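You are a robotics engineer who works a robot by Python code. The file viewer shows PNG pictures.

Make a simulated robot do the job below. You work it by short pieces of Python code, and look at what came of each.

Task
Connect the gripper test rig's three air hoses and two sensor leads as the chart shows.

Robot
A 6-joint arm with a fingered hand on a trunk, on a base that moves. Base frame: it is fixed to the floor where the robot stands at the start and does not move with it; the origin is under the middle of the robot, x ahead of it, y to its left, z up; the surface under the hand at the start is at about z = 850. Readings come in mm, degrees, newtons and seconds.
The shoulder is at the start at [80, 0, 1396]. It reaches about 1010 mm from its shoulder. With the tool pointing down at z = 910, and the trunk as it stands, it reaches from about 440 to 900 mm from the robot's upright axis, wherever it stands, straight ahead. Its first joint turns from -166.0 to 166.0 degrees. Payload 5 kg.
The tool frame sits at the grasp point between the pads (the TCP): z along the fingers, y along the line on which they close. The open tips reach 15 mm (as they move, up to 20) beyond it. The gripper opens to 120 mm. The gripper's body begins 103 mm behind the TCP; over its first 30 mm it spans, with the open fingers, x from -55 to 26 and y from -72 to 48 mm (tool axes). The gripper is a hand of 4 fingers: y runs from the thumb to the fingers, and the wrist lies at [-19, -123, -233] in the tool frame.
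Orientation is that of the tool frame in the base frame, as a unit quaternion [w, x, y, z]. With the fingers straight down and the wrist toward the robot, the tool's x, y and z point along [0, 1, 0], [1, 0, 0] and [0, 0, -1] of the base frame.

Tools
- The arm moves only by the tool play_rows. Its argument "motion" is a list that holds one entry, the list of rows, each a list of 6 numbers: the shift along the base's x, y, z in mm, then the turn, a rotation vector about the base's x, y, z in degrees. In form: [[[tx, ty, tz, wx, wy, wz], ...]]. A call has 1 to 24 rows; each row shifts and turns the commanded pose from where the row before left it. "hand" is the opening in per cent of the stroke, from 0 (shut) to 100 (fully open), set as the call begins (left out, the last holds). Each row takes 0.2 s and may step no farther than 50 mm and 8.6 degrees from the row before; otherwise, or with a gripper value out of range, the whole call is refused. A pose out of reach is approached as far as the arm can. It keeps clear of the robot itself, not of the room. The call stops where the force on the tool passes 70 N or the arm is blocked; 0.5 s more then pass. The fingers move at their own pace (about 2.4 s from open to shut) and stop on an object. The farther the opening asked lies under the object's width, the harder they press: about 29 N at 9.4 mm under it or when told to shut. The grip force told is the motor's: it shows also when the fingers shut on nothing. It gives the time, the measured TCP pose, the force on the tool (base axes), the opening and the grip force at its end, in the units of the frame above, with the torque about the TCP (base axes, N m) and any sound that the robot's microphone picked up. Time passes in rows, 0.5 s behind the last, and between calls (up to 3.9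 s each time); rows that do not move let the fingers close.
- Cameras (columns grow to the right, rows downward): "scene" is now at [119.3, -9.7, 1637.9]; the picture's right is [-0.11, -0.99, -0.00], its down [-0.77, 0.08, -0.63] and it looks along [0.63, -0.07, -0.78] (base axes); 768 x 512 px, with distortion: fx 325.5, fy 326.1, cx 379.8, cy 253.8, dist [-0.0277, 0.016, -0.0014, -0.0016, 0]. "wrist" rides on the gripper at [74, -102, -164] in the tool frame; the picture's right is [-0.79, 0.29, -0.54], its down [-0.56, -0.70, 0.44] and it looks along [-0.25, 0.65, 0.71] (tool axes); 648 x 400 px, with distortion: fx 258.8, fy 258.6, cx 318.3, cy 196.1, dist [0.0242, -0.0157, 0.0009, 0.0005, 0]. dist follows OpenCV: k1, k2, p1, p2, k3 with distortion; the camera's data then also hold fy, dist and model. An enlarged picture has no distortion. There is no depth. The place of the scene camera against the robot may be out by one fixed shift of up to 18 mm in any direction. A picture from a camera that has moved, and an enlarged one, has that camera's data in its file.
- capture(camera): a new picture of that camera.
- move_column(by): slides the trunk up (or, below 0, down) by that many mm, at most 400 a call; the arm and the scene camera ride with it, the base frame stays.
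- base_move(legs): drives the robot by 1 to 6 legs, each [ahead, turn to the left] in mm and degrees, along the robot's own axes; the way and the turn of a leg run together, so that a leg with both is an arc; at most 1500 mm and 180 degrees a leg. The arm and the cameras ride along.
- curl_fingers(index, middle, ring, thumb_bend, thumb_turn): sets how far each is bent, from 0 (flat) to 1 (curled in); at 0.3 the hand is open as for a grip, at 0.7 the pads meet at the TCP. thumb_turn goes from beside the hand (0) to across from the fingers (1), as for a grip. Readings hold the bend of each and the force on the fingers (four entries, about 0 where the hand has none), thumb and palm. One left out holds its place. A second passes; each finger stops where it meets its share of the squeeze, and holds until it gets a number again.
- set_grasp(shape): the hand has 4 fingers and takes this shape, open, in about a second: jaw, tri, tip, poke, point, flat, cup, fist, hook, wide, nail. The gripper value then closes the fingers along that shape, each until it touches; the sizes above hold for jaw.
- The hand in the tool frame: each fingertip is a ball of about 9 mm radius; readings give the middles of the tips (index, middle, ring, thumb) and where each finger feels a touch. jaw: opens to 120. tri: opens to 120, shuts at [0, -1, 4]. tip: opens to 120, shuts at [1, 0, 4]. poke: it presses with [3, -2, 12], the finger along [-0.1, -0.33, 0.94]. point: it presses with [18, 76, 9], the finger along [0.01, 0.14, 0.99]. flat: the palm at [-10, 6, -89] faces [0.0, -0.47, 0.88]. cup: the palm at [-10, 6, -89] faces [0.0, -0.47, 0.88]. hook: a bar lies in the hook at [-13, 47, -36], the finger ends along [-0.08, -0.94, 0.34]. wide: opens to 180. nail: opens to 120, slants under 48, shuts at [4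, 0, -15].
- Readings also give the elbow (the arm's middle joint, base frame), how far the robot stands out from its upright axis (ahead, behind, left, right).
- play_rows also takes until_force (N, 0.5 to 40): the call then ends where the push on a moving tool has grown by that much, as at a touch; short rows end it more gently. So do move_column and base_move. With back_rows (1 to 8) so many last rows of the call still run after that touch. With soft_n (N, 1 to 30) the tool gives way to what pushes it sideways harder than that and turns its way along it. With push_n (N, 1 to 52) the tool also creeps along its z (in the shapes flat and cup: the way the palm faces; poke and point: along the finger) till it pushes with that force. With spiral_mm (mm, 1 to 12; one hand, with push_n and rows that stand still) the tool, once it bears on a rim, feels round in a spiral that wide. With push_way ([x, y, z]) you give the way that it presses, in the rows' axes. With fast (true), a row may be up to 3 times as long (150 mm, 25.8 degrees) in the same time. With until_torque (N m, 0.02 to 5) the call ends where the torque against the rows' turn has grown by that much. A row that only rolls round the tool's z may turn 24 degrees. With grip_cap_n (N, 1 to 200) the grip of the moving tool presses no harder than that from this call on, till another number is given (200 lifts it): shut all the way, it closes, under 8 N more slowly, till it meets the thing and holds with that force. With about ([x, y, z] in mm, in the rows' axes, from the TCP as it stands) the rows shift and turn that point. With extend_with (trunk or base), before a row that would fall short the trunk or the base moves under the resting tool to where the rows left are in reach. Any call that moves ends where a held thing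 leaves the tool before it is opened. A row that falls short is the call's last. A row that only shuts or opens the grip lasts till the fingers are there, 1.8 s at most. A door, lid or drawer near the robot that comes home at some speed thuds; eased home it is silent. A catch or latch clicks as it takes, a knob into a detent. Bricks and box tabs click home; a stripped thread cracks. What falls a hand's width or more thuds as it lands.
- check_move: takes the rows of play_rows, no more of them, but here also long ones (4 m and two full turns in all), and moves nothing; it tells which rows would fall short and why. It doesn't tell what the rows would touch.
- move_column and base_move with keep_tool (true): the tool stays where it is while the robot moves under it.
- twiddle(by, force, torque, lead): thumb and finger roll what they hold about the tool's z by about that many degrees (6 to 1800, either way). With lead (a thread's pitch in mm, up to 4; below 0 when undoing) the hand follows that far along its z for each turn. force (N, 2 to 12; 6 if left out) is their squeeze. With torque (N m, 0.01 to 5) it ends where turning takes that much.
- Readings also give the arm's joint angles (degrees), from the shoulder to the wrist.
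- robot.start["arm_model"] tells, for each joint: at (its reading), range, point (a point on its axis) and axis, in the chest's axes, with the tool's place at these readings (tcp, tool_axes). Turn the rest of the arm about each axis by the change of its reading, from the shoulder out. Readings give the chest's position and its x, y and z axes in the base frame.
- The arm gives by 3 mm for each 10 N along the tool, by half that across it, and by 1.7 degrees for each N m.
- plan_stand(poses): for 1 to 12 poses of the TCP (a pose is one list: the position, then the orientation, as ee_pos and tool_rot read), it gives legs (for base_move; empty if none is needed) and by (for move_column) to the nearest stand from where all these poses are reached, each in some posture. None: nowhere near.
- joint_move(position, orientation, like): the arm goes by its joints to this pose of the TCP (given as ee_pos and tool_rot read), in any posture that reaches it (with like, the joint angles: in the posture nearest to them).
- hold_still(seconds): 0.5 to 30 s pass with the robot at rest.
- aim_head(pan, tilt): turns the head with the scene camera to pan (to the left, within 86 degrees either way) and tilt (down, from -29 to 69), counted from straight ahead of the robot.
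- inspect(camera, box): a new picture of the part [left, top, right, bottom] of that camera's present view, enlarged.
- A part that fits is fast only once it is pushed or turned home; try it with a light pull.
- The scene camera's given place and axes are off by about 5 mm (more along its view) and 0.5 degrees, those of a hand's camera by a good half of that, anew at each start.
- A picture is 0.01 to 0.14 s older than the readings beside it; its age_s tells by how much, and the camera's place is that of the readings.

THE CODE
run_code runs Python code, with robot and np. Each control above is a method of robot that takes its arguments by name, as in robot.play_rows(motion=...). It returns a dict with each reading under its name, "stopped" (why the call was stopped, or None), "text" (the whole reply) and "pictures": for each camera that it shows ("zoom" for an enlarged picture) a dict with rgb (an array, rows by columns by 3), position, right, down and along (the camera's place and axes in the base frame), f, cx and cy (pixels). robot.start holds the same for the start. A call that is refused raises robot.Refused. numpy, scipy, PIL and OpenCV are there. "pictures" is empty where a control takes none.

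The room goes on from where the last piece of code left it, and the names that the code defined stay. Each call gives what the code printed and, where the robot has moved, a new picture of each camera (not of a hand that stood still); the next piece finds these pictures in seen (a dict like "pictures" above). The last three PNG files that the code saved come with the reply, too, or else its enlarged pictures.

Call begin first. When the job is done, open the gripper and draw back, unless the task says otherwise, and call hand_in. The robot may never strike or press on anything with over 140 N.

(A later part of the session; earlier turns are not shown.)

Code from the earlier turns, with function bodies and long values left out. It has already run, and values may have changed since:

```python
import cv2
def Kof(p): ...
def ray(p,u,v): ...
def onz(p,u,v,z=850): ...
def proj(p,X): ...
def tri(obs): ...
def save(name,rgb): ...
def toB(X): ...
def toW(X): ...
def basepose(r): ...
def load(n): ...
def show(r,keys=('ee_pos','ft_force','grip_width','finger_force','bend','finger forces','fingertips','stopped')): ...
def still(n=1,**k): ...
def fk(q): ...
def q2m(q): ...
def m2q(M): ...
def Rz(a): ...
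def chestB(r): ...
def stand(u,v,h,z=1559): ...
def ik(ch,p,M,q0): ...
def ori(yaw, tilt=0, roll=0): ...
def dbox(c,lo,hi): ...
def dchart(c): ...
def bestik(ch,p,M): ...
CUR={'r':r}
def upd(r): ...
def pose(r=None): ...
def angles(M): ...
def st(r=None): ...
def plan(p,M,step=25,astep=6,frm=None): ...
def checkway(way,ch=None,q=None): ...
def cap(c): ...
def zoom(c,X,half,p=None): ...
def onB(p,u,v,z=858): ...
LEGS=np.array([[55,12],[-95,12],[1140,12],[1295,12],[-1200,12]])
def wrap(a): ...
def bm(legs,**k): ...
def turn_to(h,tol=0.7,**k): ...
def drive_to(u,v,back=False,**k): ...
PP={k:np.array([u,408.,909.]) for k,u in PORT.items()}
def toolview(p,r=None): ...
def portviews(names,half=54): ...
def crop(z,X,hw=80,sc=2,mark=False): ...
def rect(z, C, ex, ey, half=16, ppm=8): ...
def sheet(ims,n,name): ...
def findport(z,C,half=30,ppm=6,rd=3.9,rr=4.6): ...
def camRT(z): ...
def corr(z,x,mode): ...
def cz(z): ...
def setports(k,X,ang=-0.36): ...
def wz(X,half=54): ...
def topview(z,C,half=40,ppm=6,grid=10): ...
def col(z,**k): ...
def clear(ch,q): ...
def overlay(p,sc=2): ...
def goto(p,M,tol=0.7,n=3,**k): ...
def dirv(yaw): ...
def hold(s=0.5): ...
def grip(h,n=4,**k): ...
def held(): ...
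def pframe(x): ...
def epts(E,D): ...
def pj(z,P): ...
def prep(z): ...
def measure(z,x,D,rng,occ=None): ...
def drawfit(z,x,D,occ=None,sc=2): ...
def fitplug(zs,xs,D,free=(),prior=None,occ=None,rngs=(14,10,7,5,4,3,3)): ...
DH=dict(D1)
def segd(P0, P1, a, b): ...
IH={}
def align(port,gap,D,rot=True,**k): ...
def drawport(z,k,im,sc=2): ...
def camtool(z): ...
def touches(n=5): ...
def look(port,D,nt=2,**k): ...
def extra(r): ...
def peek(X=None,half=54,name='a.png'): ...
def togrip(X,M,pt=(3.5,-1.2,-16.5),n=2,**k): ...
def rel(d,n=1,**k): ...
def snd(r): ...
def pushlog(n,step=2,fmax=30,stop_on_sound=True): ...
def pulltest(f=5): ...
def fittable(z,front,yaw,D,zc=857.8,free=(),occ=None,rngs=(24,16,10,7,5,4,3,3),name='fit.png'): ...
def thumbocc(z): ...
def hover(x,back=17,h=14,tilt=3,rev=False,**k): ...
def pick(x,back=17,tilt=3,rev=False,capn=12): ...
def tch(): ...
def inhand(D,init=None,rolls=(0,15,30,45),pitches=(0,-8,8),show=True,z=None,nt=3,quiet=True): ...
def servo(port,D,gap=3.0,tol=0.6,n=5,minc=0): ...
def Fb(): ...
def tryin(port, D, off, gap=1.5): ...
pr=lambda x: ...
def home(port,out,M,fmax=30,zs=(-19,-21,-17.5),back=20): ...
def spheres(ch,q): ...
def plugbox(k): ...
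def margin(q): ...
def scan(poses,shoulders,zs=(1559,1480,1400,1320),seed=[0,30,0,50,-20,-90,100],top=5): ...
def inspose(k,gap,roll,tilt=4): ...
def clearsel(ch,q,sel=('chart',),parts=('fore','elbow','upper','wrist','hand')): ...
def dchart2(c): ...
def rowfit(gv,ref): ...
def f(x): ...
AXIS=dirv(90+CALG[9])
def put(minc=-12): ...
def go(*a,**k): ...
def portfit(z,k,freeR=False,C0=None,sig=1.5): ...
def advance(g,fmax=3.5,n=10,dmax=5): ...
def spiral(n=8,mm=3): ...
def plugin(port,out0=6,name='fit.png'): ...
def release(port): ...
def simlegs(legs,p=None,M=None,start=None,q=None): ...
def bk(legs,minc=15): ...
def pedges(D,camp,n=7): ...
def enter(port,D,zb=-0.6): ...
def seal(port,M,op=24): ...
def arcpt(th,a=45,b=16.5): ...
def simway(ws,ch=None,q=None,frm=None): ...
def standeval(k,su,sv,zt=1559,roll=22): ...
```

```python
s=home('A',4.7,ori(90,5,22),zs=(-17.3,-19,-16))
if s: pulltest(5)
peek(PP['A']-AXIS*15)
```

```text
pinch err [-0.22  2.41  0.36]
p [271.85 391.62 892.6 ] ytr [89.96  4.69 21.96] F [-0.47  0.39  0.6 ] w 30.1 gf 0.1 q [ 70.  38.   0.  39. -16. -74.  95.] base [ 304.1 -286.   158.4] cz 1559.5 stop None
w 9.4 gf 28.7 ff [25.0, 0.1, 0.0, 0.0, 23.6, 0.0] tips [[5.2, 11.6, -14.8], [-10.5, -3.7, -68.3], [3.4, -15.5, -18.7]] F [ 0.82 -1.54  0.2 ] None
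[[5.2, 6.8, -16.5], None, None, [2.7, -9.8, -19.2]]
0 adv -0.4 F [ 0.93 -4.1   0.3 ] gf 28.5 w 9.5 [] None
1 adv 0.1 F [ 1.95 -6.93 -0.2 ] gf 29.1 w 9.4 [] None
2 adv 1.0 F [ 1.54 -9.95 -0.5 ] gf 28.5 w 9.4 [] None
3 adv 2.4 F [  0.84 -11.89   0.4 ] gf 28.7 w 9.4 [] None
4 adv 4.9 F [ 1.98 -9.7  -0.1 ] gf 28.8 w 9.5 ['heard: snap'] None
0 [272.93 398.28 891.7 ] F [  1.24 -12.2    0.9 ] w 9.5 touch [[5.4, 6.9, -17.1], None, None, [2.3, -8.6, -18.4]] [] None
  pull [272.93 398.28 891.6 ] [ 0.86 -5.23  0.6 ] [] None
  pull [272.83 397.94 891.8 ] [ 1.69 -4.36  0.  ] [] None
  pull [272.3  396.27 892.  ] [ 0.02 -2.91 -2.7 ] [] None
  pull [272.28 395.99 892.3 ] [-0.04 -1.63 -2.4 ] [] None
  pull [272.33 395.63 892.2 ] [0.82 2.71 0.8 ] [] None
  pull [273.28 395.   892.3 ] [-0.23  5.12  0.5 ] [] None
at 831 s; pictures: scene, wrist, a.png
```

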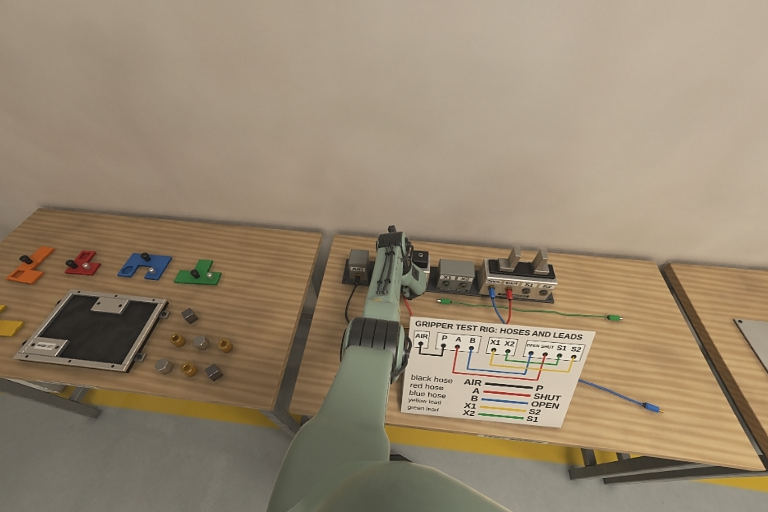

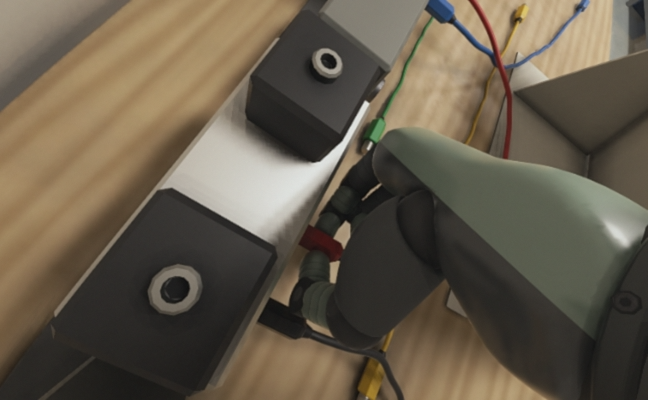

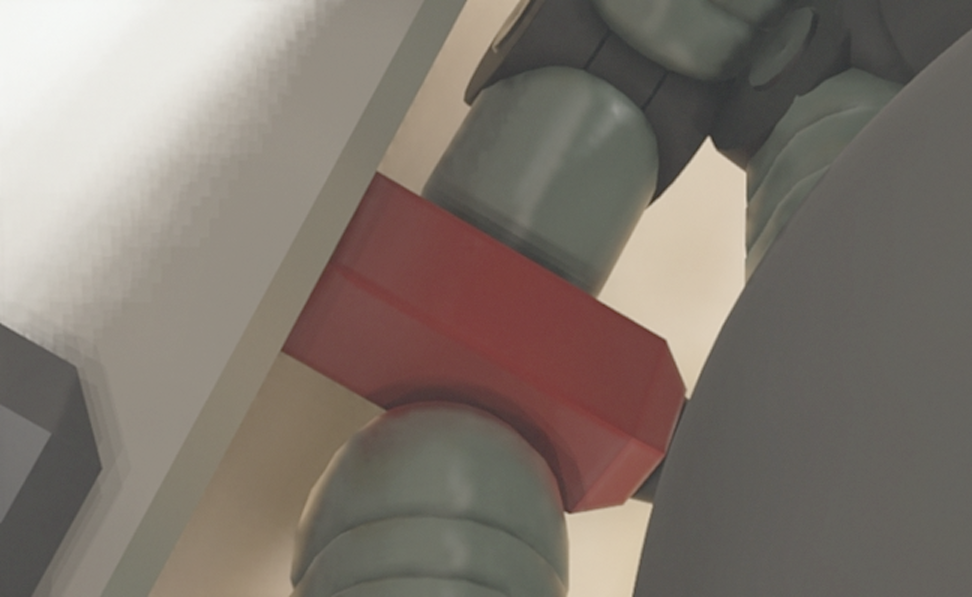

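```python
release('A')
go(p=[280,330,1020],M=ori(100,10,20),minc=15)
peek(PP['A']-AXIS*15,54,'a.png')
go(p=[400,335,1200],M=ori(150,20,5),minc=20)
w=cap('wrist');save('b.png',cv2.resize(w['rgb'],None,fx=2,fy=2,interpolation=cv2.INTER_CUBIC))
```

```text
w 32.3 gf 0.0 ff [0.1, 0.0, 0.1, 0.1, 0.1, 0.0] tips [[2.4, 25.5, -14.6], [-10.5, -4.6, -56.0], [3.0, -25.7, -16.6]] F [ 0.21 -0.08 -0.3 ] None
clr (22, 'finger', 'valve') p [280.76 376.43 948.9 ] ytr [90.14  4.77 22.07] F [-0.92 -0.01  0.1 ] w 32.3 gf 0.0 q [ 71.  33.   0.  59. -15. -87.  90.] base [ 304.1 -286.   158.4] cz 1559.8 stop None
clr (46, 'finger', 'valve') p [ 281.08  331.13 1018.4 ] ytr [99.9  10.04 19.85] F [-0.08 -0.21  0.1 ] w 32.3 gf 0.0 q [ 71.  22.   0.  88. -15. -97.  79.] base [ 304.1 -286.   158.4] cz 1557.6 stop None
clr (78, 'palm', 'chart') p [ 397.96  335.77 1199.6 ] ytr [150.14  19.64   4.87] F [-0.51 -0.18  0.5 ] w 32.3 gf 0.1 q [ 93.  27.   0. 107.  13. -99.  19.] base [ 304.1 -286.   158.4] cz 1560.0 stop None
at 840 s; pictures: scene, wrist, a.png, b.png
```

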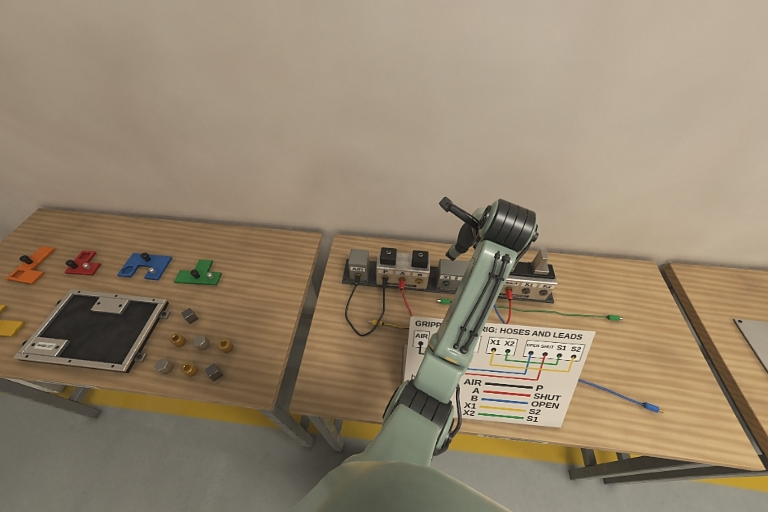

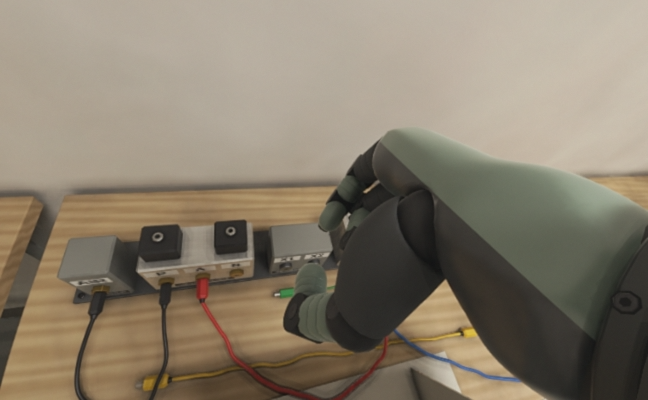

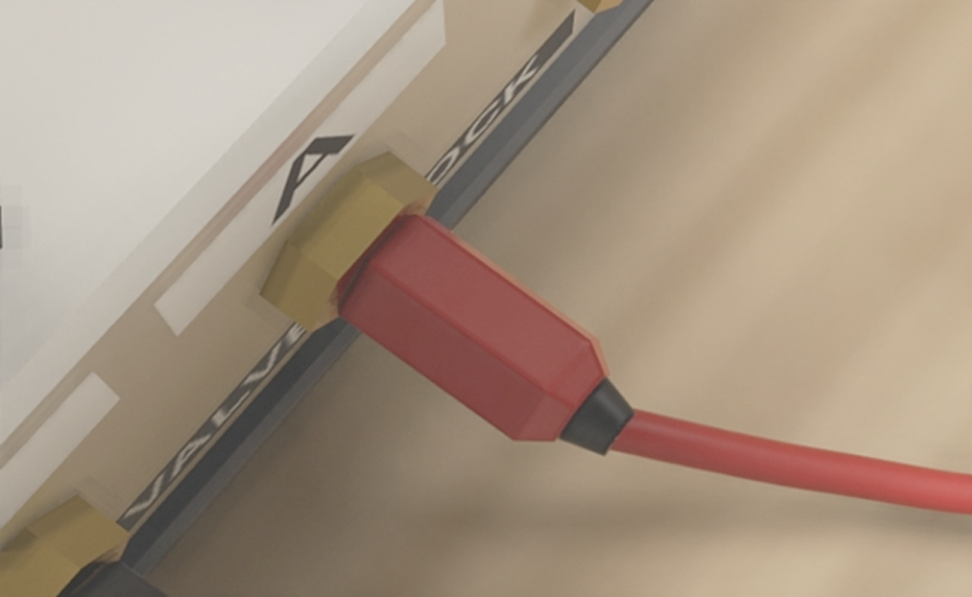

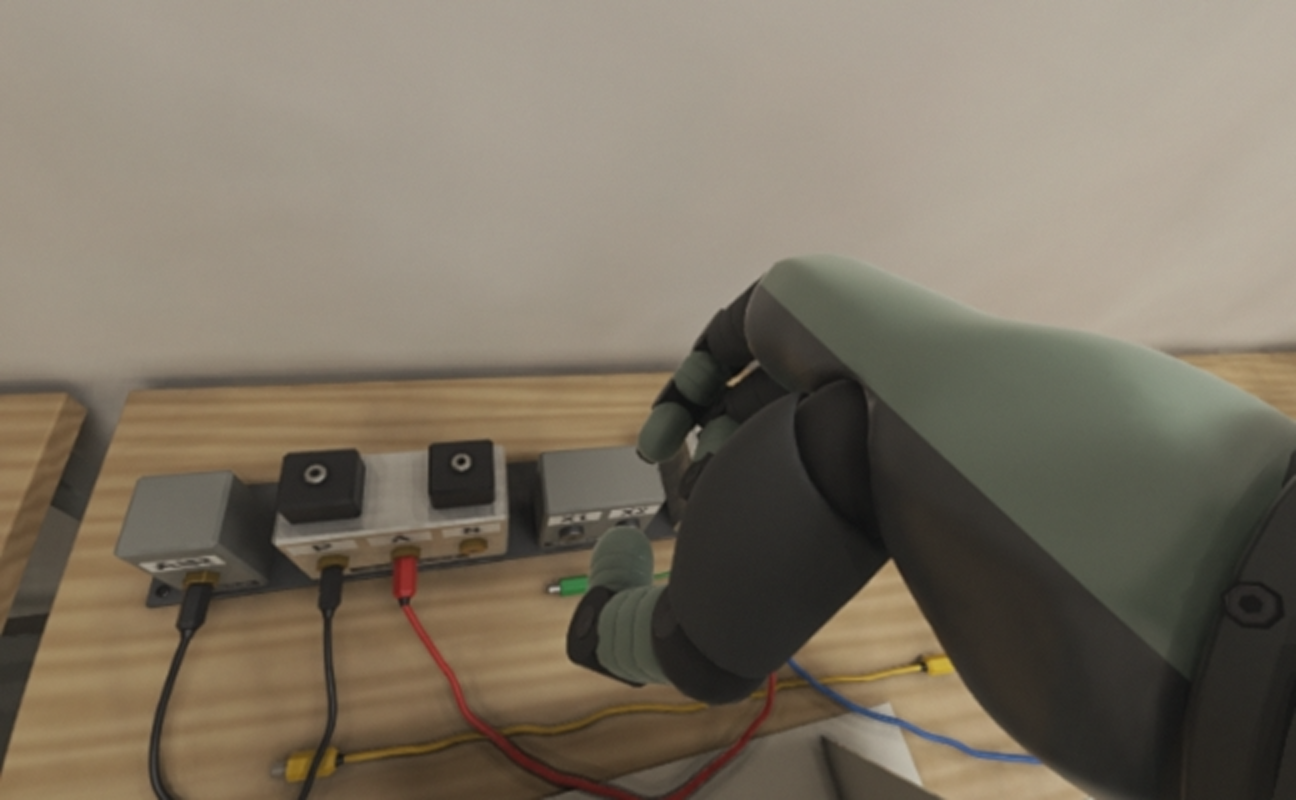

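```python
def simfree(legs,start=None,q=None):
    u,v,h=start or basepose(CUR['r']);z=CUR['r']['chest position'][2];q=np.array(CUR['r']['joint angles']) if q is None else q;worst=(1e9,);dl=1e9
    for d,a in legs:
        n=max(2,int(max(abs(d)/40,abs(a)/4))+1)
        for i in range(n):
            h+=a/n/2;u+=d/n*np.cos(np.radians(h));v+=d/n*np.sin(np.radians(h));h+=a/n/2
            ch=stand(u,v,h,z);worst=min(worst,clear(ch,q));dl=min(dl,np.linalg.norm(LEGS-[u,v],axis=1).min())
    P,T,_=fk(q);return dict(end=np.array([u,v,h]).round(),clear=worst,leg=round(dl),tcp=(ch[1]@P+ch[0]).round())
def bf(legs,minc=40):
    s=simfree(legs);print(s)
    if s['clear'][0]<minc or s['leg']<340: raise RuntimeError('base move not safe')
    bm(legs);st()
go(p=[400,335,1260],M=ori(170,25,0),minc=20)
print(simfree([[0,13],[-690,0]]))
bf([[0,13],[-690,0]])
upd(robot.aim_head(pan=-80,tilt=55))
```

```text
clr (151, 'fore', 'chart') p [ 400.75  335.01 1262.5 ] ytr [170.09  25.43   0.12] F [ 0.46 -0.53 -0.8 ] w 32.3 gf 0.0 q [  99.   34.    0.  103.   33. -103.    6.] base [ 304.1 -286.   158.4] cz 1558.0 stop None
{'end': array([ 986., -389.,  171.]), 'clear': (149, 'fore', 'chart'), 'leg': 388, 'tcp': array([ 943.,  235., 1262.])}
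{'end': array([ 986., -389.,  171.]), 'clear': (149, 'fore', 'chart'), 'leg': 388, 'tcp': array([ 943.,  235., 1262.])}
p [ 926.47  240.5  1262.5 ] ytr [-176.91   25.46    0.24] F [ 1.22 -0.79  0.4 ] w 32.3 gf 0.1 q [  99.   34.    0.  103.   33. -103.    6.] base [ 973.2 -382.5  171.7] cz 1559.1 stop None
at 847 s; pictures: scene, wrist
```

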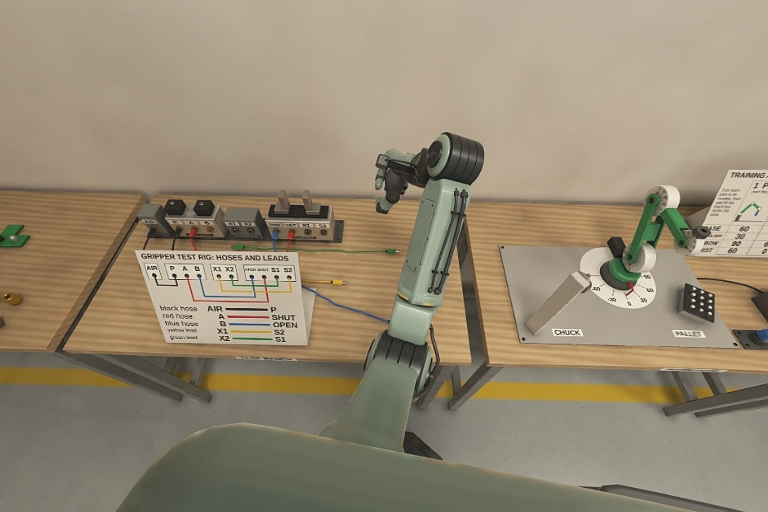

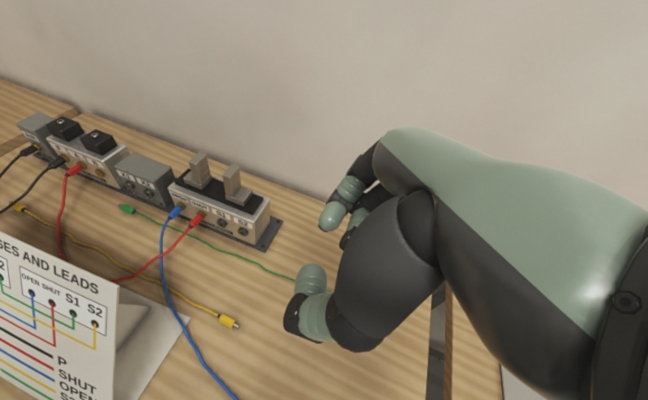

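```python
peek(np.array([590,320,880.]),40,'b.png')
go(p=[1000,190,1100],M=ori(210,10,10),minc=30)
go(p=[1020,160,950],M=ori(255,3,5),minc=30)
z=wz(np.array([1000,120,858.]),80)
save('a.png',topview(z,np.array([1000,120,858.]),70,5))
```

```text
clr (162, 'wrist', 'nbR') p [ 999.45  189.16 1100.3 ] ytr [-149.84   10.16    9.78] F [0.36 0.05 0.1 ] w 32.3 gf 0.2 q [ 103.   30.    0.   87.   27. -104.  -38.] base [ 972.8 -382.5  171.7] cz 1558.7 stop None
clr (127, 'wrist', 'nbR') p [1020.79  160.53  950.1 ] ytr [-105.28    2.86    5.12] F [-0.72 -0.24 -1.  ] w 32.3 gf 0.1 q [105.  31.   0.  59.  31. -97. -96.] base [ 972.8 -382.5  171.7] cz 1558.7 stop None
at 851 s; pictures: scene, wrist, b.png, a.png
```

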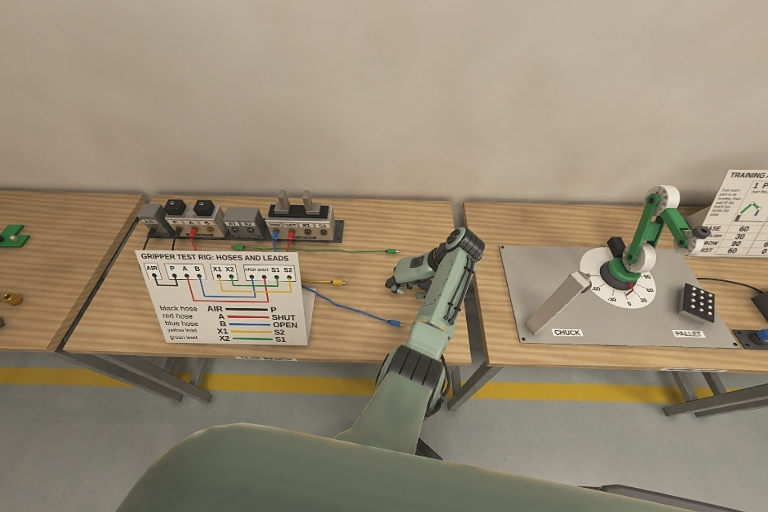

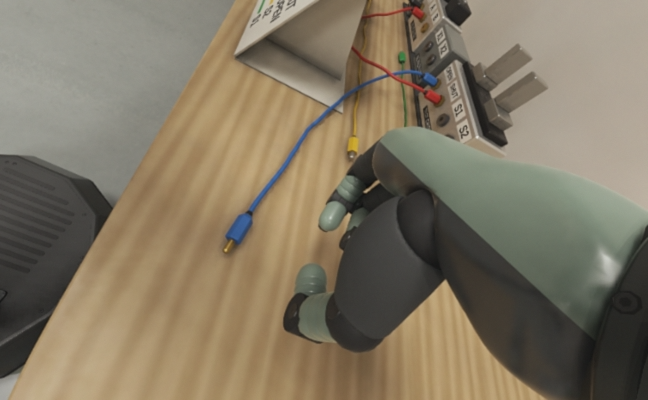

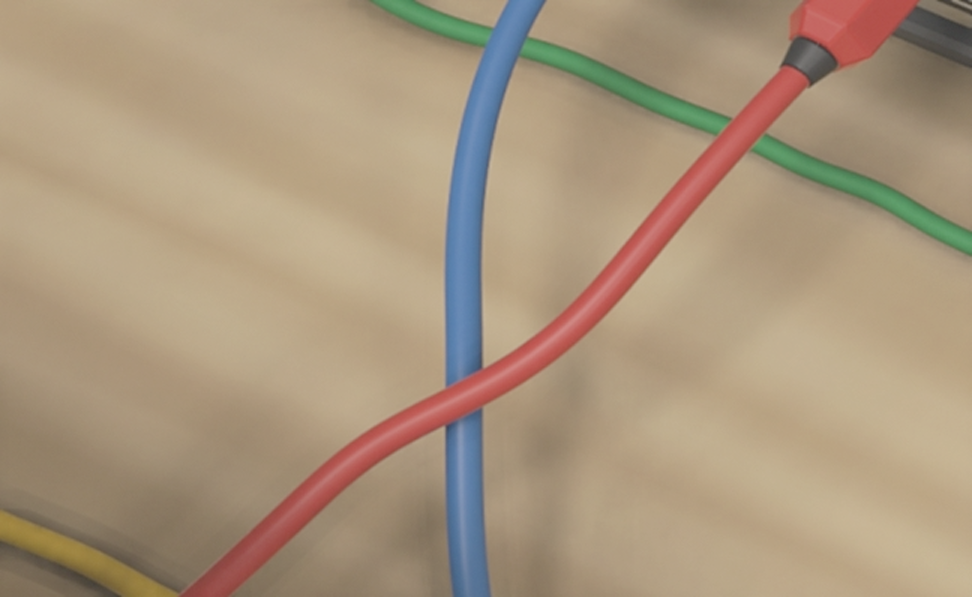

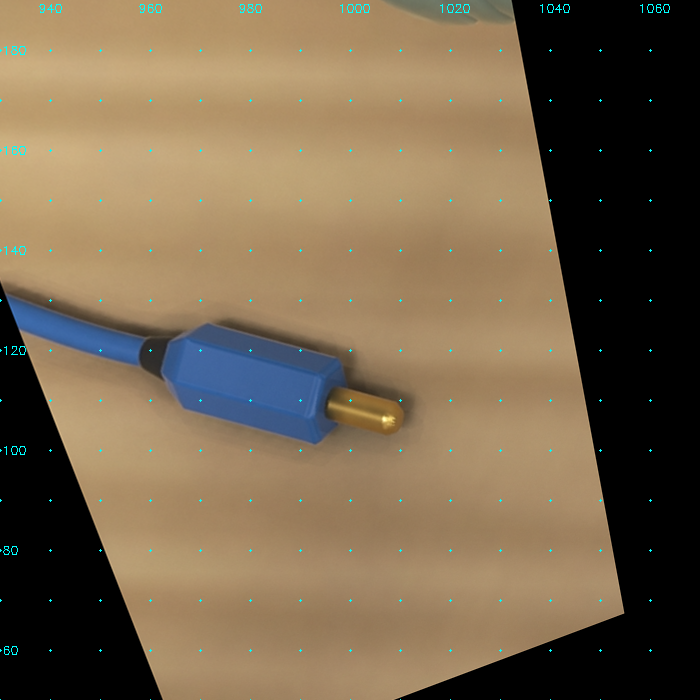

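```python
xb,_=fittable(z,(996,110),346,DH,name=None)
M=ori(xb[3],4,0);pk=np.r_[xb[:2],858]-17*dirv(xb[3])-M@np.array([3.5,-1,-15.5]);print(pk)
def pickscan(pk,M,shs,zs,seed,dzs=(-6,12,28),top=10):
    out=[]
    for su,sv in shs:
        for zt in zs:
            ch=stand(su,sv-80,90,zt);q=np.array(seed,float);res=[]
            for dz in dzs:
                q,e=ik(ch,pk+[0,0,dz],M,q)
                if e>.5: break
                res.append((min(margin(q),(q[3]-15)/2),clearsel(ch,q),q.round().astype(int).tolist()))
            else: out.append((round(min(r[0] for r in res),1),su,sv,zt,min(r[1] for r in res),res[0][2],res[-1][2]))
    out.sort(key=lambda a:-a[0])
    for o in out[:top]: print(o)
pickscan(pk,M,[(a,b) for a in (1020,1060,1100) for b in (-380,-340,-300)],(1559,1520,1480,1440),[0,38,0,40,0,-110,-160])
```

```text
table fit [996.19 109.6  857.8  345.13   0.12   3.41] score 107
[977.18 113.61 842.29]
(5, 1100, -300, 1559, 191, [-13, 35, 0, 29, 14, -99, -153], [-13, 30, 0, 45, 14, -110, -150])
(3, 1060, -300, 1559, 191, [-9, 32, 0, 34, 11, -102, -156], [-9, 28, 0, 48, 12, -112, -154])
(3, 1100, -340, 1520, 191, [-12, 42, 0, 23, 13, -100, -153], [-12, 36, 0, 41, 14, -112, -150])
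(2, 1020, -300, 1559, 191, [-5, 31, 0, 37, 9, -104, -160], [-5, 27, 0, 50, 9, -113, -158])
(1, 1060, -340, 1520, 191, [-8, 39, 0, 30, 11, -104, -156], [-8, 35, 0, 44, 12, -114, -154])
at 851 s; pictures: none, as the robot has not moved
```

```python
bk([[-110,0],[0,-74]])
u,v,h=basepose(CUR['r']);sv=v+80*np.sin(np.radians(h));print('shoulder',u+80*np.cos(np.radians(h)),sv)
if abs(sv+303)>5: bk([[-303-sv,0]])
upd(robot.aim_head(pan=10,tilt=55))
simway([(pk+[0,0,55],(300,3,5)),(pk+[0,0,24],(xb[3],4,0)),(pk+[0,0,-5],(xb[3],4,0))]);
```

```text
{'end': array([1082., -398.,   98.]), 'clear': (126, 'wrist', 'nbR'), 'ikerr': 0.0, 'leg': 415, 'margin': 19, 'q': array([ 14.,  15.,   0.,  84.,  32., -95., -76.])}
p [1031.46  162.16  950.3 ] ytr [-106.21    3.29    5.13] F [-0.34  0.24 -0.6 ] w 32.3 gf 0.1 q [ 14.  16.   0.  83.  32. -96. -76.] base [1082.6 -400.9   97.1] cz 1559.2 stop None
shoulder 1072.7543533362937 -321.5555467212083
{'end': array([1080., -383.,   97.]), 'clear': (115, 'wrist', 'nbR'), 'ikerr': 0.0, 'leg': 399, 'margin': 18, 'q': array([ 15.,  13.,   0.,  86.,  32., -97., -76.])}
p [1031.03  160.98  950.3 ] ytr [-106.22    3.15    5.05] F [ 0.04 -0.5  -0.5 ] w 32.3 gf 0.1 q [ 15.  13.   0.  87.  32. -97. -76.] base [1080.9 -382.    96.6] cz 1558.2 stop None
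[977.18 113.61 897.29] (300, 3, 5) (80, 'finger', 'table') 0.0 5 [   4.   17.    0.   73.   28. -106. -113.] hose 444
[977.18 113.61 866.29] (np.float64(345.1290520666125), 4, 0) (52, 'tip', 'table') 0.0 5 [  -3.   29.    0.   45.   13. -110. -153.] hose 446
[977.18 113.61 837.29] (np.float64(345.1290520666125), 4, 0) (23, 'tip', 'table') 0.0 7 [  -3.   33.    0.   33.   12. -101. -155.] hose 450
at 868 s; pictures: scene, wrist
```

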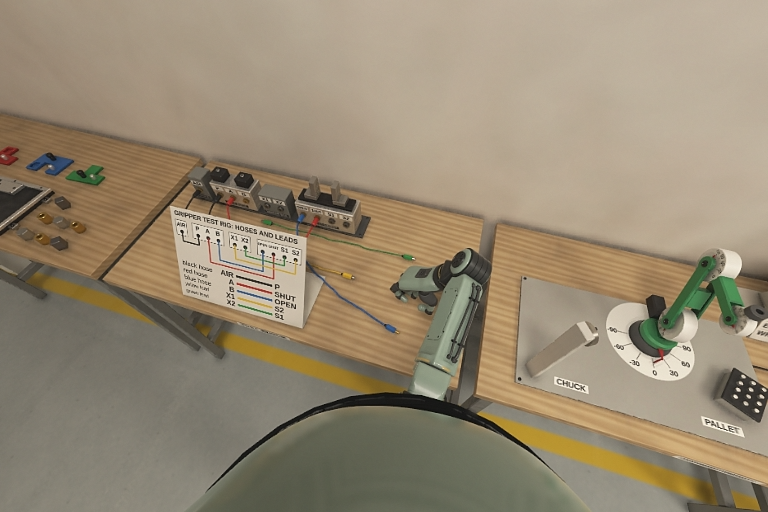

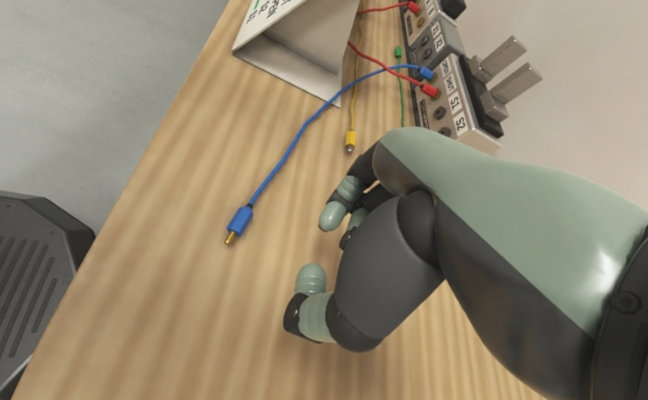

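```python
go(p=pk+[0,0,55],M=ori(300,3,5),minc=20)
go(p=pk+[0,0,24],M=ori(xb[3],4,0),minc=10,step=8)
z=wz(np.r_[xb[:2],858]-10*dirv(xb[3]),54)
xb2,_=fittable(z,xb[:2],xb[3],DH,occ=thumbocc(z),name='a.png')
assert np.linalg.norm(xb2[:2]-xb[:2])<6
pick(xb2,back=17,tilt=4,capn=12)
x=inhand(DH,quiet=False)
```

```text
clr (80, 'finger', 'table') p [977.72 114.85 896.  ] ytr [-60.13   2.93   5.02] F [-0.25 -0.62  0.2 ] w 32.3 gf 0.0 q [   5.   17.    0.   73.   28. -106. -113.] base [1080.9 -382.1   96.6] cz 1559.5 stop None
clr (52, 'tip', 'table') p [975.3 112.6 867.6] ytr [-14.66   3.96  -0.37] F [-0.36 -0.05 -0.3 ] w 32.3 gf 0.0 q [  -3.   29.    0.   46.   13. -111. -153.] base [1080.9 -382.1   96.6] cz 1559.5 stop None
table fit [996.43 110.69 857.77 345.08  -0.14  -4.15] score 75
pinch err [ 0.11 -0.92 -0.4 ]
p [976.22 114.73 849.7 ] ytr [-15.16   4.1    0.12] F [-0.55 -0.74  0.1 ] w 32.3 gf 0.2 q [  -3.   31.    0.   39.   12. -105. -154.] base [1080.9 -382.1   96.6] cz 1559.5 stop None
clr (21, 'tip', 'table') p [977.31 115.02 843.2 ] ytr [-15.16   4.1    0.12] F [-0.08 -0.07  2.4 ] w 31.6 gf 0.2 q [  -3.   32.    0.   37.   12. -104. -154.] base [1080.9 -382.1   96.6] cz 1559.5 stop stopped in row 6: the force on the tool changed by as much as was asked; the commanded pose now lies on the row's line, as far along as the tool got
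[1.9, 0.1, 0.0, 0.0, 0.1, 0.0] [[7.3, 20.2, -6.6], None, None, None]
w 13.5 gf 4.9 ff [5.7, 0.0, 0.0, 0.0, 4.4, 0.0] tips [[5.4, 14.5, -14.8], [-11.3, -3.3, -66.9], [3.5, -18.5, -16.3]] F [-0.5  -0.04  2.6 ] None
w 10.8 gf 12.2 ff [13.2, 0.0, 0.1, 0.0, 10.4, 0.0] tips [[5.5, 13.0, -14.9], [-11.4, -3.0, -68.9], [3.0, -18.8, -16.7]] F [ 1.18 -0.43  3.3 ] None
[[5.1, 8.4, -12.7], None, None, [2.2, -10.8, -14.4]]
p [975.94 114.75 844.1 ] ytr [-15.15   4.2    0.17] F [ 1.18 -0.43  3.3 ] w 10.8 gf 12.2 q [  -3.   32.    0.   36.   12. -104. -154.] base [1080.9 -382.1   96.6] cz 1558.6 stop None
clr (34, 'tip', 'table') p [976.06 114.46 858.7 ] ytr [-15.16   4.1    0.12] F [ 0.34 -1.3   0.  ] w 8.1 gf 11.9 q [  -3.   30.    0.   43.   12. -108. -153.] base [1080.9 -382.1   96.6] cz 1559.4 stop None
[9.6, 0.0, 0.0, 0.1, 10.3, 0.0] [[5.7, 3.3, -14.7], None, None, [5.2, -12.6, -12.9]]
  score 58 [999.67 115.05 869.7  -12.92   1.42  42.19] tool [ 20.53  -5.28 -10.47] touchmid [  4.9   -3.27 -13.25] prior [ 3.5  -1.99 -1.49]
  score 56 [999.71 115.08 869.79 -12.85   1.43  43.33] tool [ 20.57  -5.33 -10.56] touchmid [  4.9   -3.27 -13.25] prior [ 3.57 -1.9  -1.53]
  score 56 [999.69 115.07 869.76 -12.87   1.39  43.2 ] tool [ 20.55  -5.31 -10.52] touchmid [  4.9   -3.27 -13.25] prior [ 3.52 -1.93 -1.52]
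at 883 s; pictures: scene, wrist, a.png, fit.png
```

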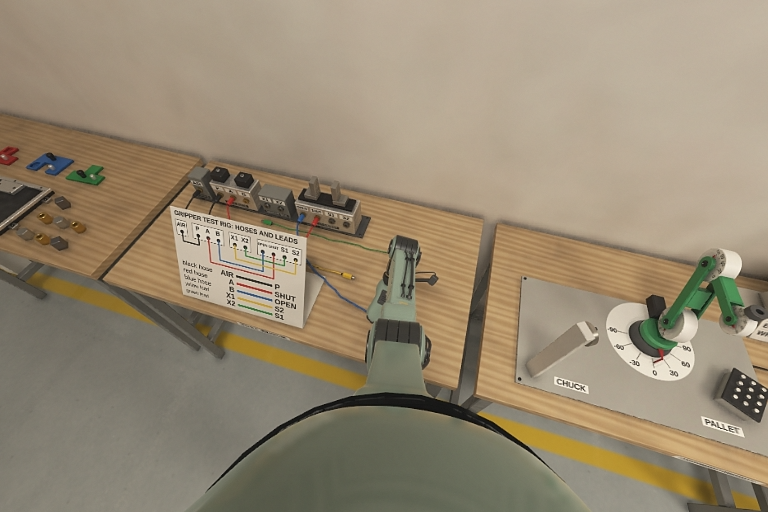

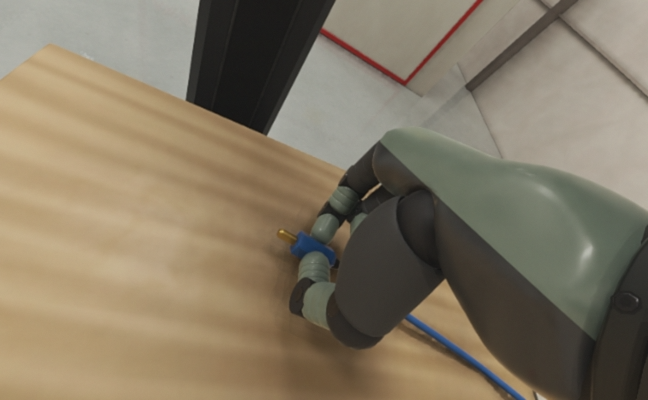

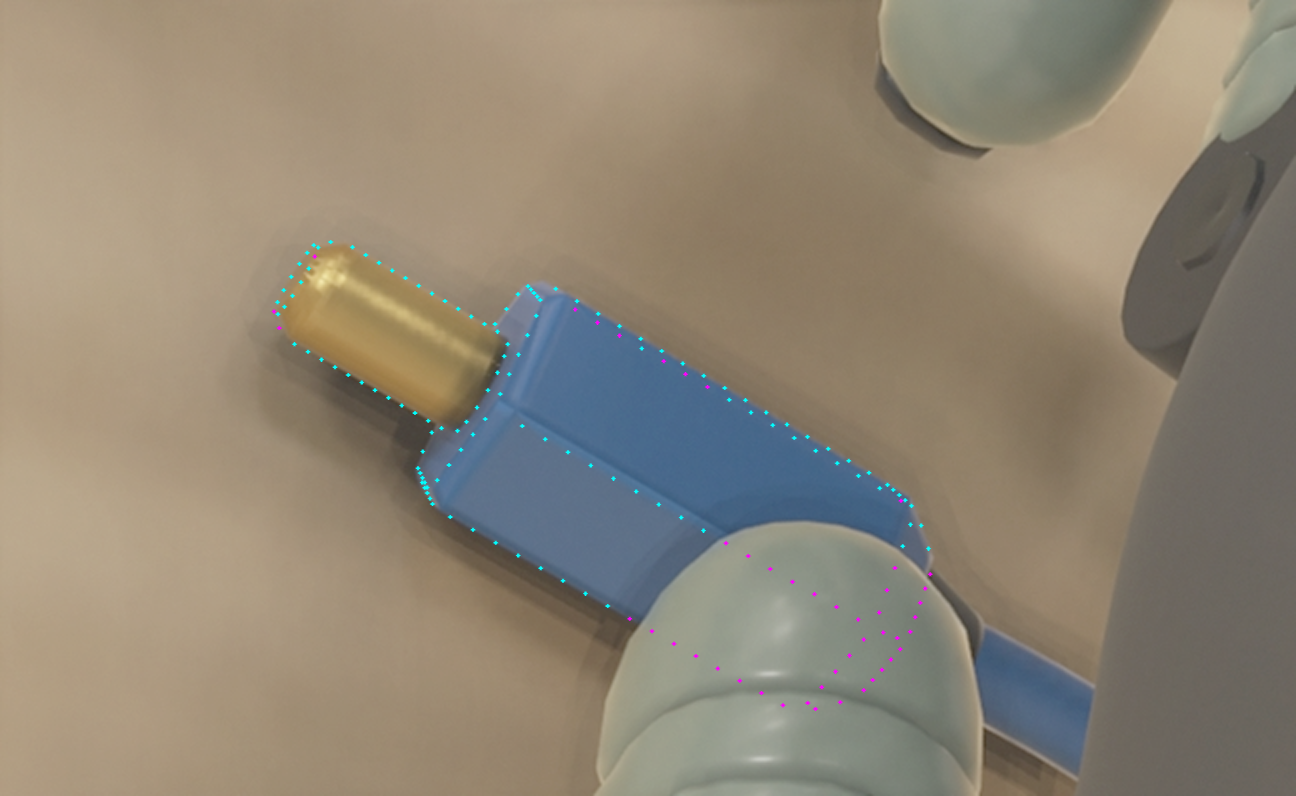

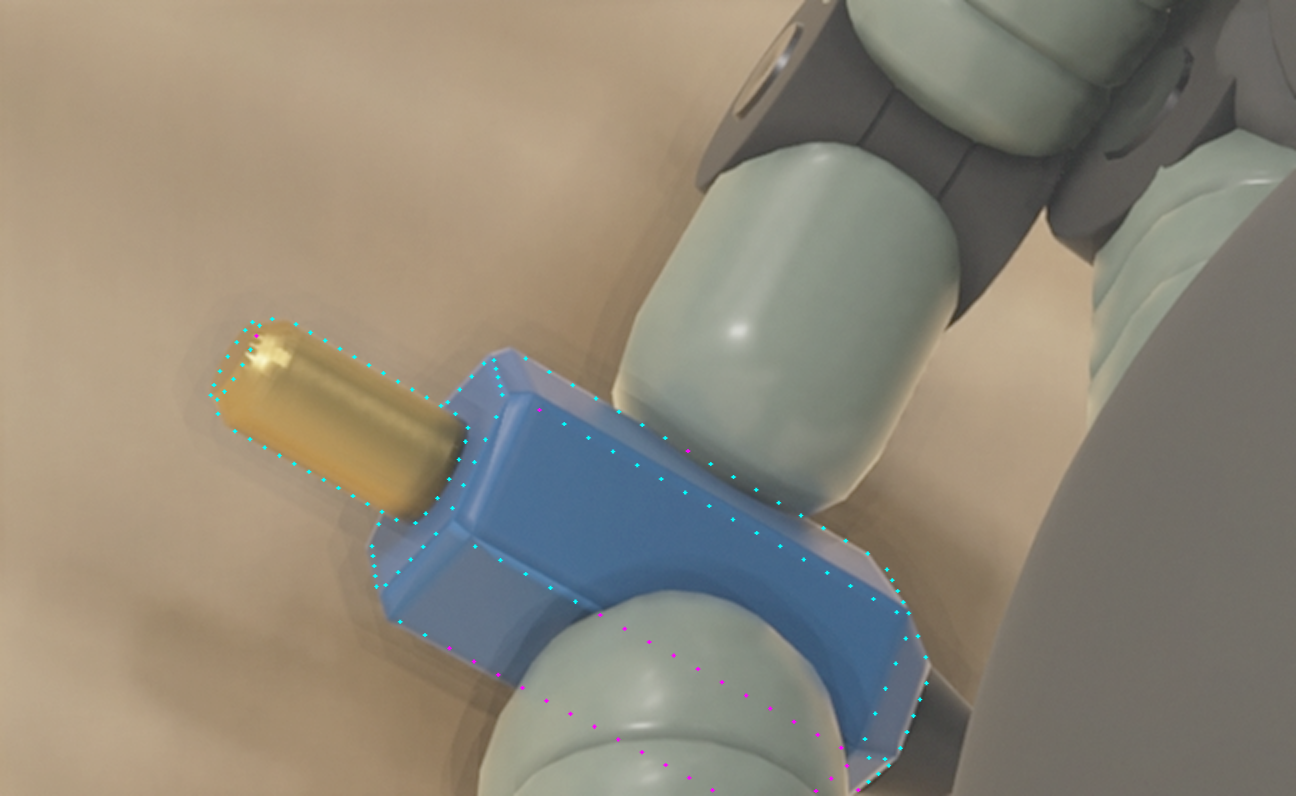

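```python
ROOT=np.array([567,380,911.])
W1=[([950,170,900],(325,3,10)),([930,230,960],(295,0,20)),([890,270,1030],(265,5,22)),([850,290,1110],(225,20,18)),([780,315,1190],(190,38,5)),([680,330,1230],(175,42,0))]
frm,q=simway(W1)
```

```text
[950, 170, 900] (325, 3, 10) (54, 'tip', 'table') 0.0 5 [  -3.   29.    0.   56.   18. -105. -132.] hose 437
[930, 230, 960] (295, 0, 20) (90, 'finger', 'table') 0.0 5 [  -5.   29.    0.   67.   17. -100. -101.] hose 396
[890, 270, 1030] (265, 5, 22) (121, 'palm', 'chart') 0.0 6 [ -7.  39.   0.  62.  16. -99. -66.] hose 361
[850, 290, 1110] (225, 20, 18) (128, 'palm', 'chart') 0.0 6 [ -4.  41.   0.  67.  25. -99. -19.] hose 357
[780, 315, 1190] (190, 38, 5) (144, 'finger', 'chart') 0.0 6 [ -5.  30.   0.  91.  28. -83.  23.] hose 357
[680, 330, 1230] (175, 42, 0) (140, 'finger', 'chart') 0.0 5 [-18.  31.   0.  94.  10. -72.  46.] hose 342
at 883 s; pictures: none, as the robot has not moved
```

```python
def carry(ws,minc=30,step=12,astep=4,wmin=5.5):
    for p,a in ws:
        go(p=p,M=ori(*a),step=step,astep=astep,minc=minc);tch()
        if CUR['r']['grip_width']<wmin or CUR['r']['stopped']: raise RuntimeError('grip changed')
carry(W1[:3]);peek()
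```

```text
clr (50, 'tip', 'table') p [949.58 172.35 899.3 ] ytr [-34.94   2.78  10.04] F [-0.13  0.15  0.2 ] w 5.8 gf 12.1 q [  -3.   29.    0.   55.   18. -105. -132.] base [1080.9 -382.1   96.6] cz 1559.4 stop None
   w 5.8 [9.9, 0.0, 0.0, 0.0, 11.1, 0.0] [[5.5, 3.6, -13.2], None, None, [5.1, -11.2, -11.1]]
clr (88, 'finger', 'table') p [929.78 226.39 960.7 ] ytr [-64.8    0.56  20.06] F [-0.26  0.3  -0.3 ] w 5.8 gf 11.9 q [  -5.   29.    0.   67.   17. -100. -101.] base [1080.9 -382.1   96.6] cz 1559.4 stop None
   w 5.8 [9.9, 0.1, 0.0, 0.0, 10.9, 0.1] [[5.5, 3.6, -13.8], None, None, [5.8, -11.1, -10.6]]
clr (120, 'palm', 'chart') p [ 891.87  273.34 1029.6 ] ytr [-95.14   4.63  21.65] F [-0.16  0.79 -0.7 ] w 5.8 gf 11.9 q [ -7.  39.   0.  62.  16. -99. -66.] base [1080.9 -382.1   96.6] cz 1559.4 stop None
   w 5.8 [9.9, 0.1, 0.0, 0.1, 11.0, 0.0] [[5.5, 3.9, -14.8], None, None, [4.6, -10.8, -11.6]]
at 889 s; pictures: scene, wrist, a.png
```

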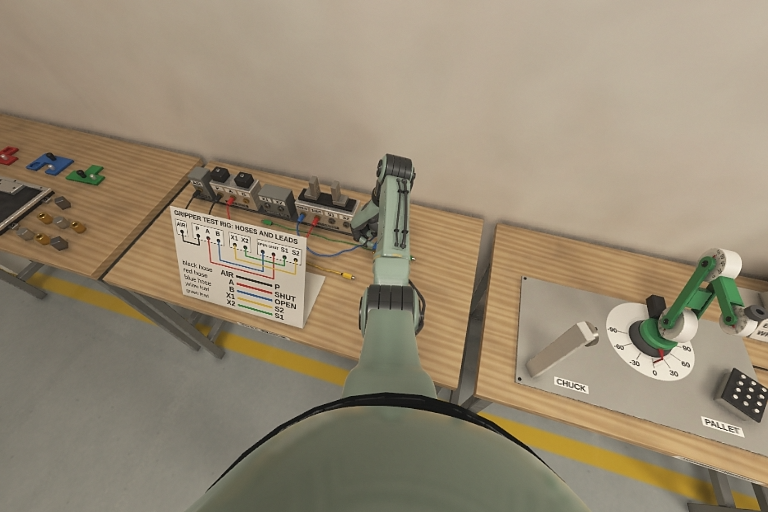

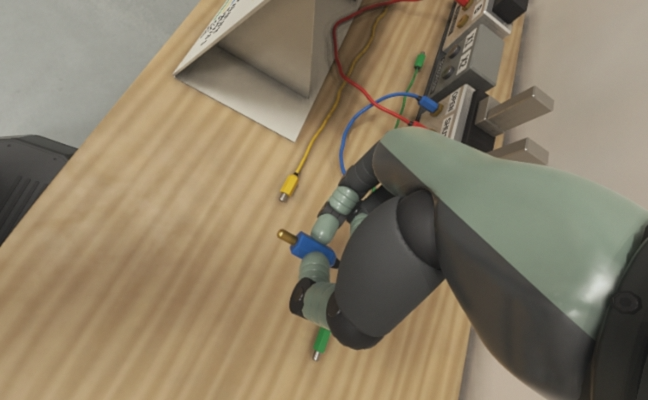

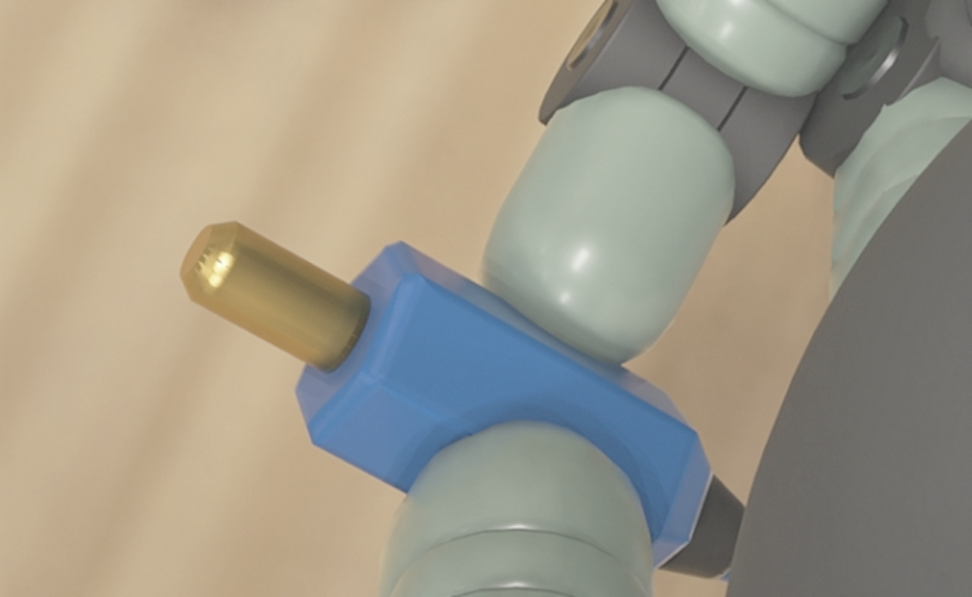

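```python
x=inhand(DH,quiet=False,pitches=(0,8,16,-8),nt=5);print(CUR['r']['fingertips']);print(IH['rel'][1].round(2))
```

```text
score 70 [ 889.92  250.97 1043.96  -92.86    4.11   64.06] tool [ 20.53  -5.84 -11.17] touchmid [  5.07  -3.52 -12.62] prior [ 3.37 -1.02 -2.39]
  score 69 [ 889.91  250.99 1043.88  -92.82    4.1    63.9 ] tool [ 20.5   -5.81 -11.11] touchmid [  5.07  -3.52 -12.62] prior [ 3.25 -1.08 -2.41]
  score 69 [ 889.93  250.97 1043.96  -92.83    4.15   64.06] tool [ 20.53  -5.85 -11.17] touchmid [  5.07  -3.52 -12.62] prior [ 3.35 -1.03 -2.41]
[[5.2, 10.4, -14.5], [-11.4, -3.0, -68.9], [-33.0, -4.8, -78.5], [2.5, -17.0, -15.7]]
[[ 1.   -0.03  0.06]
 [-0.06 -0.73  0.68]
 [ 0.03 -0.68 -0.73]]
at 891 s; pictures: scene, wrist, fit.png
```

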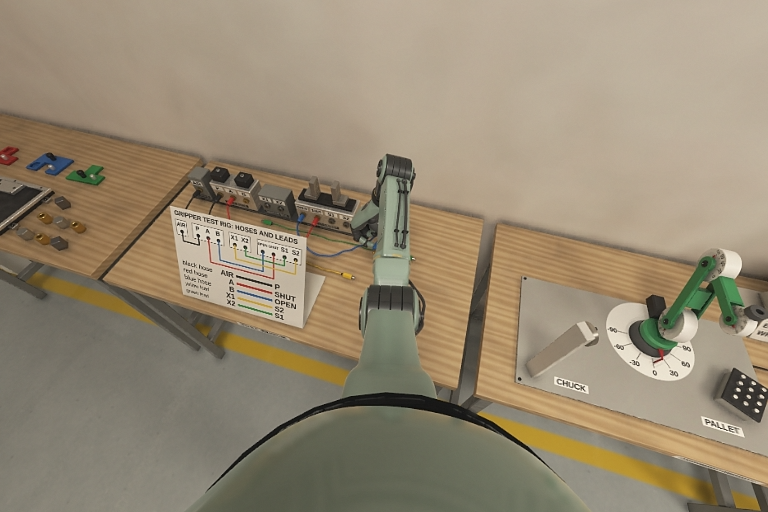

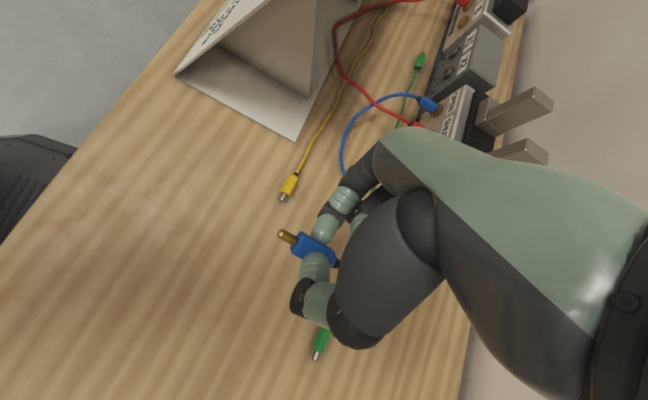

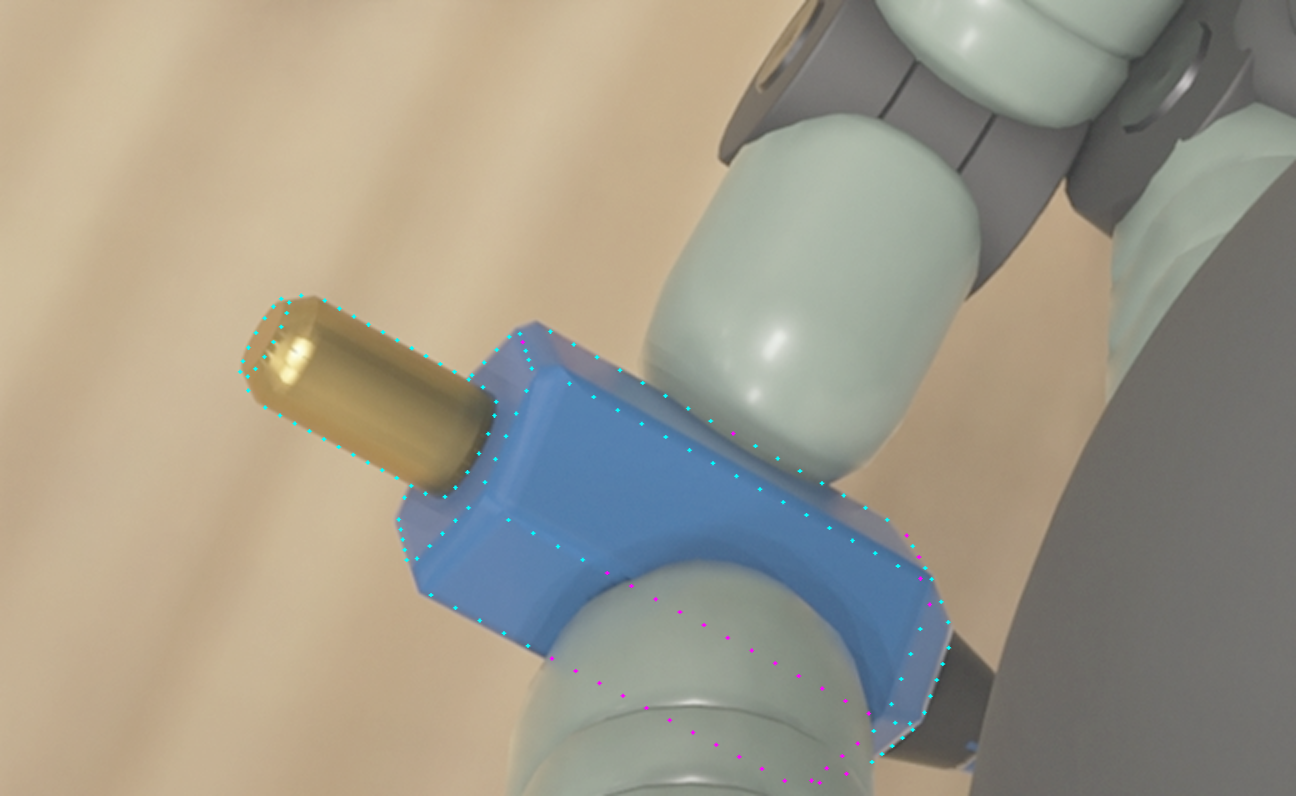

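```python
carry(W1[3:],wmin=4.5);peek()
upd(robot.aim_head(pan=20,tilt=50))
u,v,h=basepose(CUR['r']);print(simlegs([[0,170-h],[560,0]]))
```

```text
clr (129, 'palm', 'chart') p [ 848.49  289.19 1110.6 ] ytr [-134.8    20.14   18.37] F [ 0.56 -1.24 -0.3 ] w 5.9 gf 12.4 q [  -4.   42.    0.   66.   25. -100.  -19.] base [1080.9 -382.1   96.6] cz 1559.4 stop None
   w 5.9 [10.1, 0.0, 0.0, 0.0, 11.4, 0.0] [[4.7, 4.3, -14.3], None, None, [3.2, -11.3, -10.0]]
clr (144, 'finger', 'chart') p [ 780.44  314.54 1188.3 ] ytr [-169.95   38.22    4.89] F [-0.04  0.5   0.7 ] w 5.6 gf 11.9 q [ -5.  30.   0.  91.  28. -82.  23.] base [1080.9 -382.1   96.6] cz 1559.4 stop None
   w 5.6 [9.9, 0.0, 0.1, 0.0, 11.4, 0.0] [[4.8, 3.9, -14.3], None, None, [1.8, -11.1, -10.2]]
clr (139, 'finger', 'chart') p [ 679.25  330.69 1230.4 ] ytr [174.48  41.67   0.14] F [-0.58 -0.24 -0.2 ] w 5.6 gf 12.3 q [-19.  31.   0.  94.   9. -72.  47.] base [1080.9 -382.1   96.6] cz 1559.4 stop None
   w 5.6 [9.8, 0.1, 0.0, 0.0, 11.3, 0.0] [[4.3, 3.7, -13.6], None, None, [2.2, -11.3, -9.3]]
{'end': array([ 529., -285.,  170.]), 'clear': (158, 'finger', 'chart'), 'ikerr': 0.0, 'leg': 399, 'margin': 19, 'q': array([120.,  39.,   0.,  79.,  51., -96.,  -3.])}
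at 901 s; pictures: scene, wrist, a.png
```

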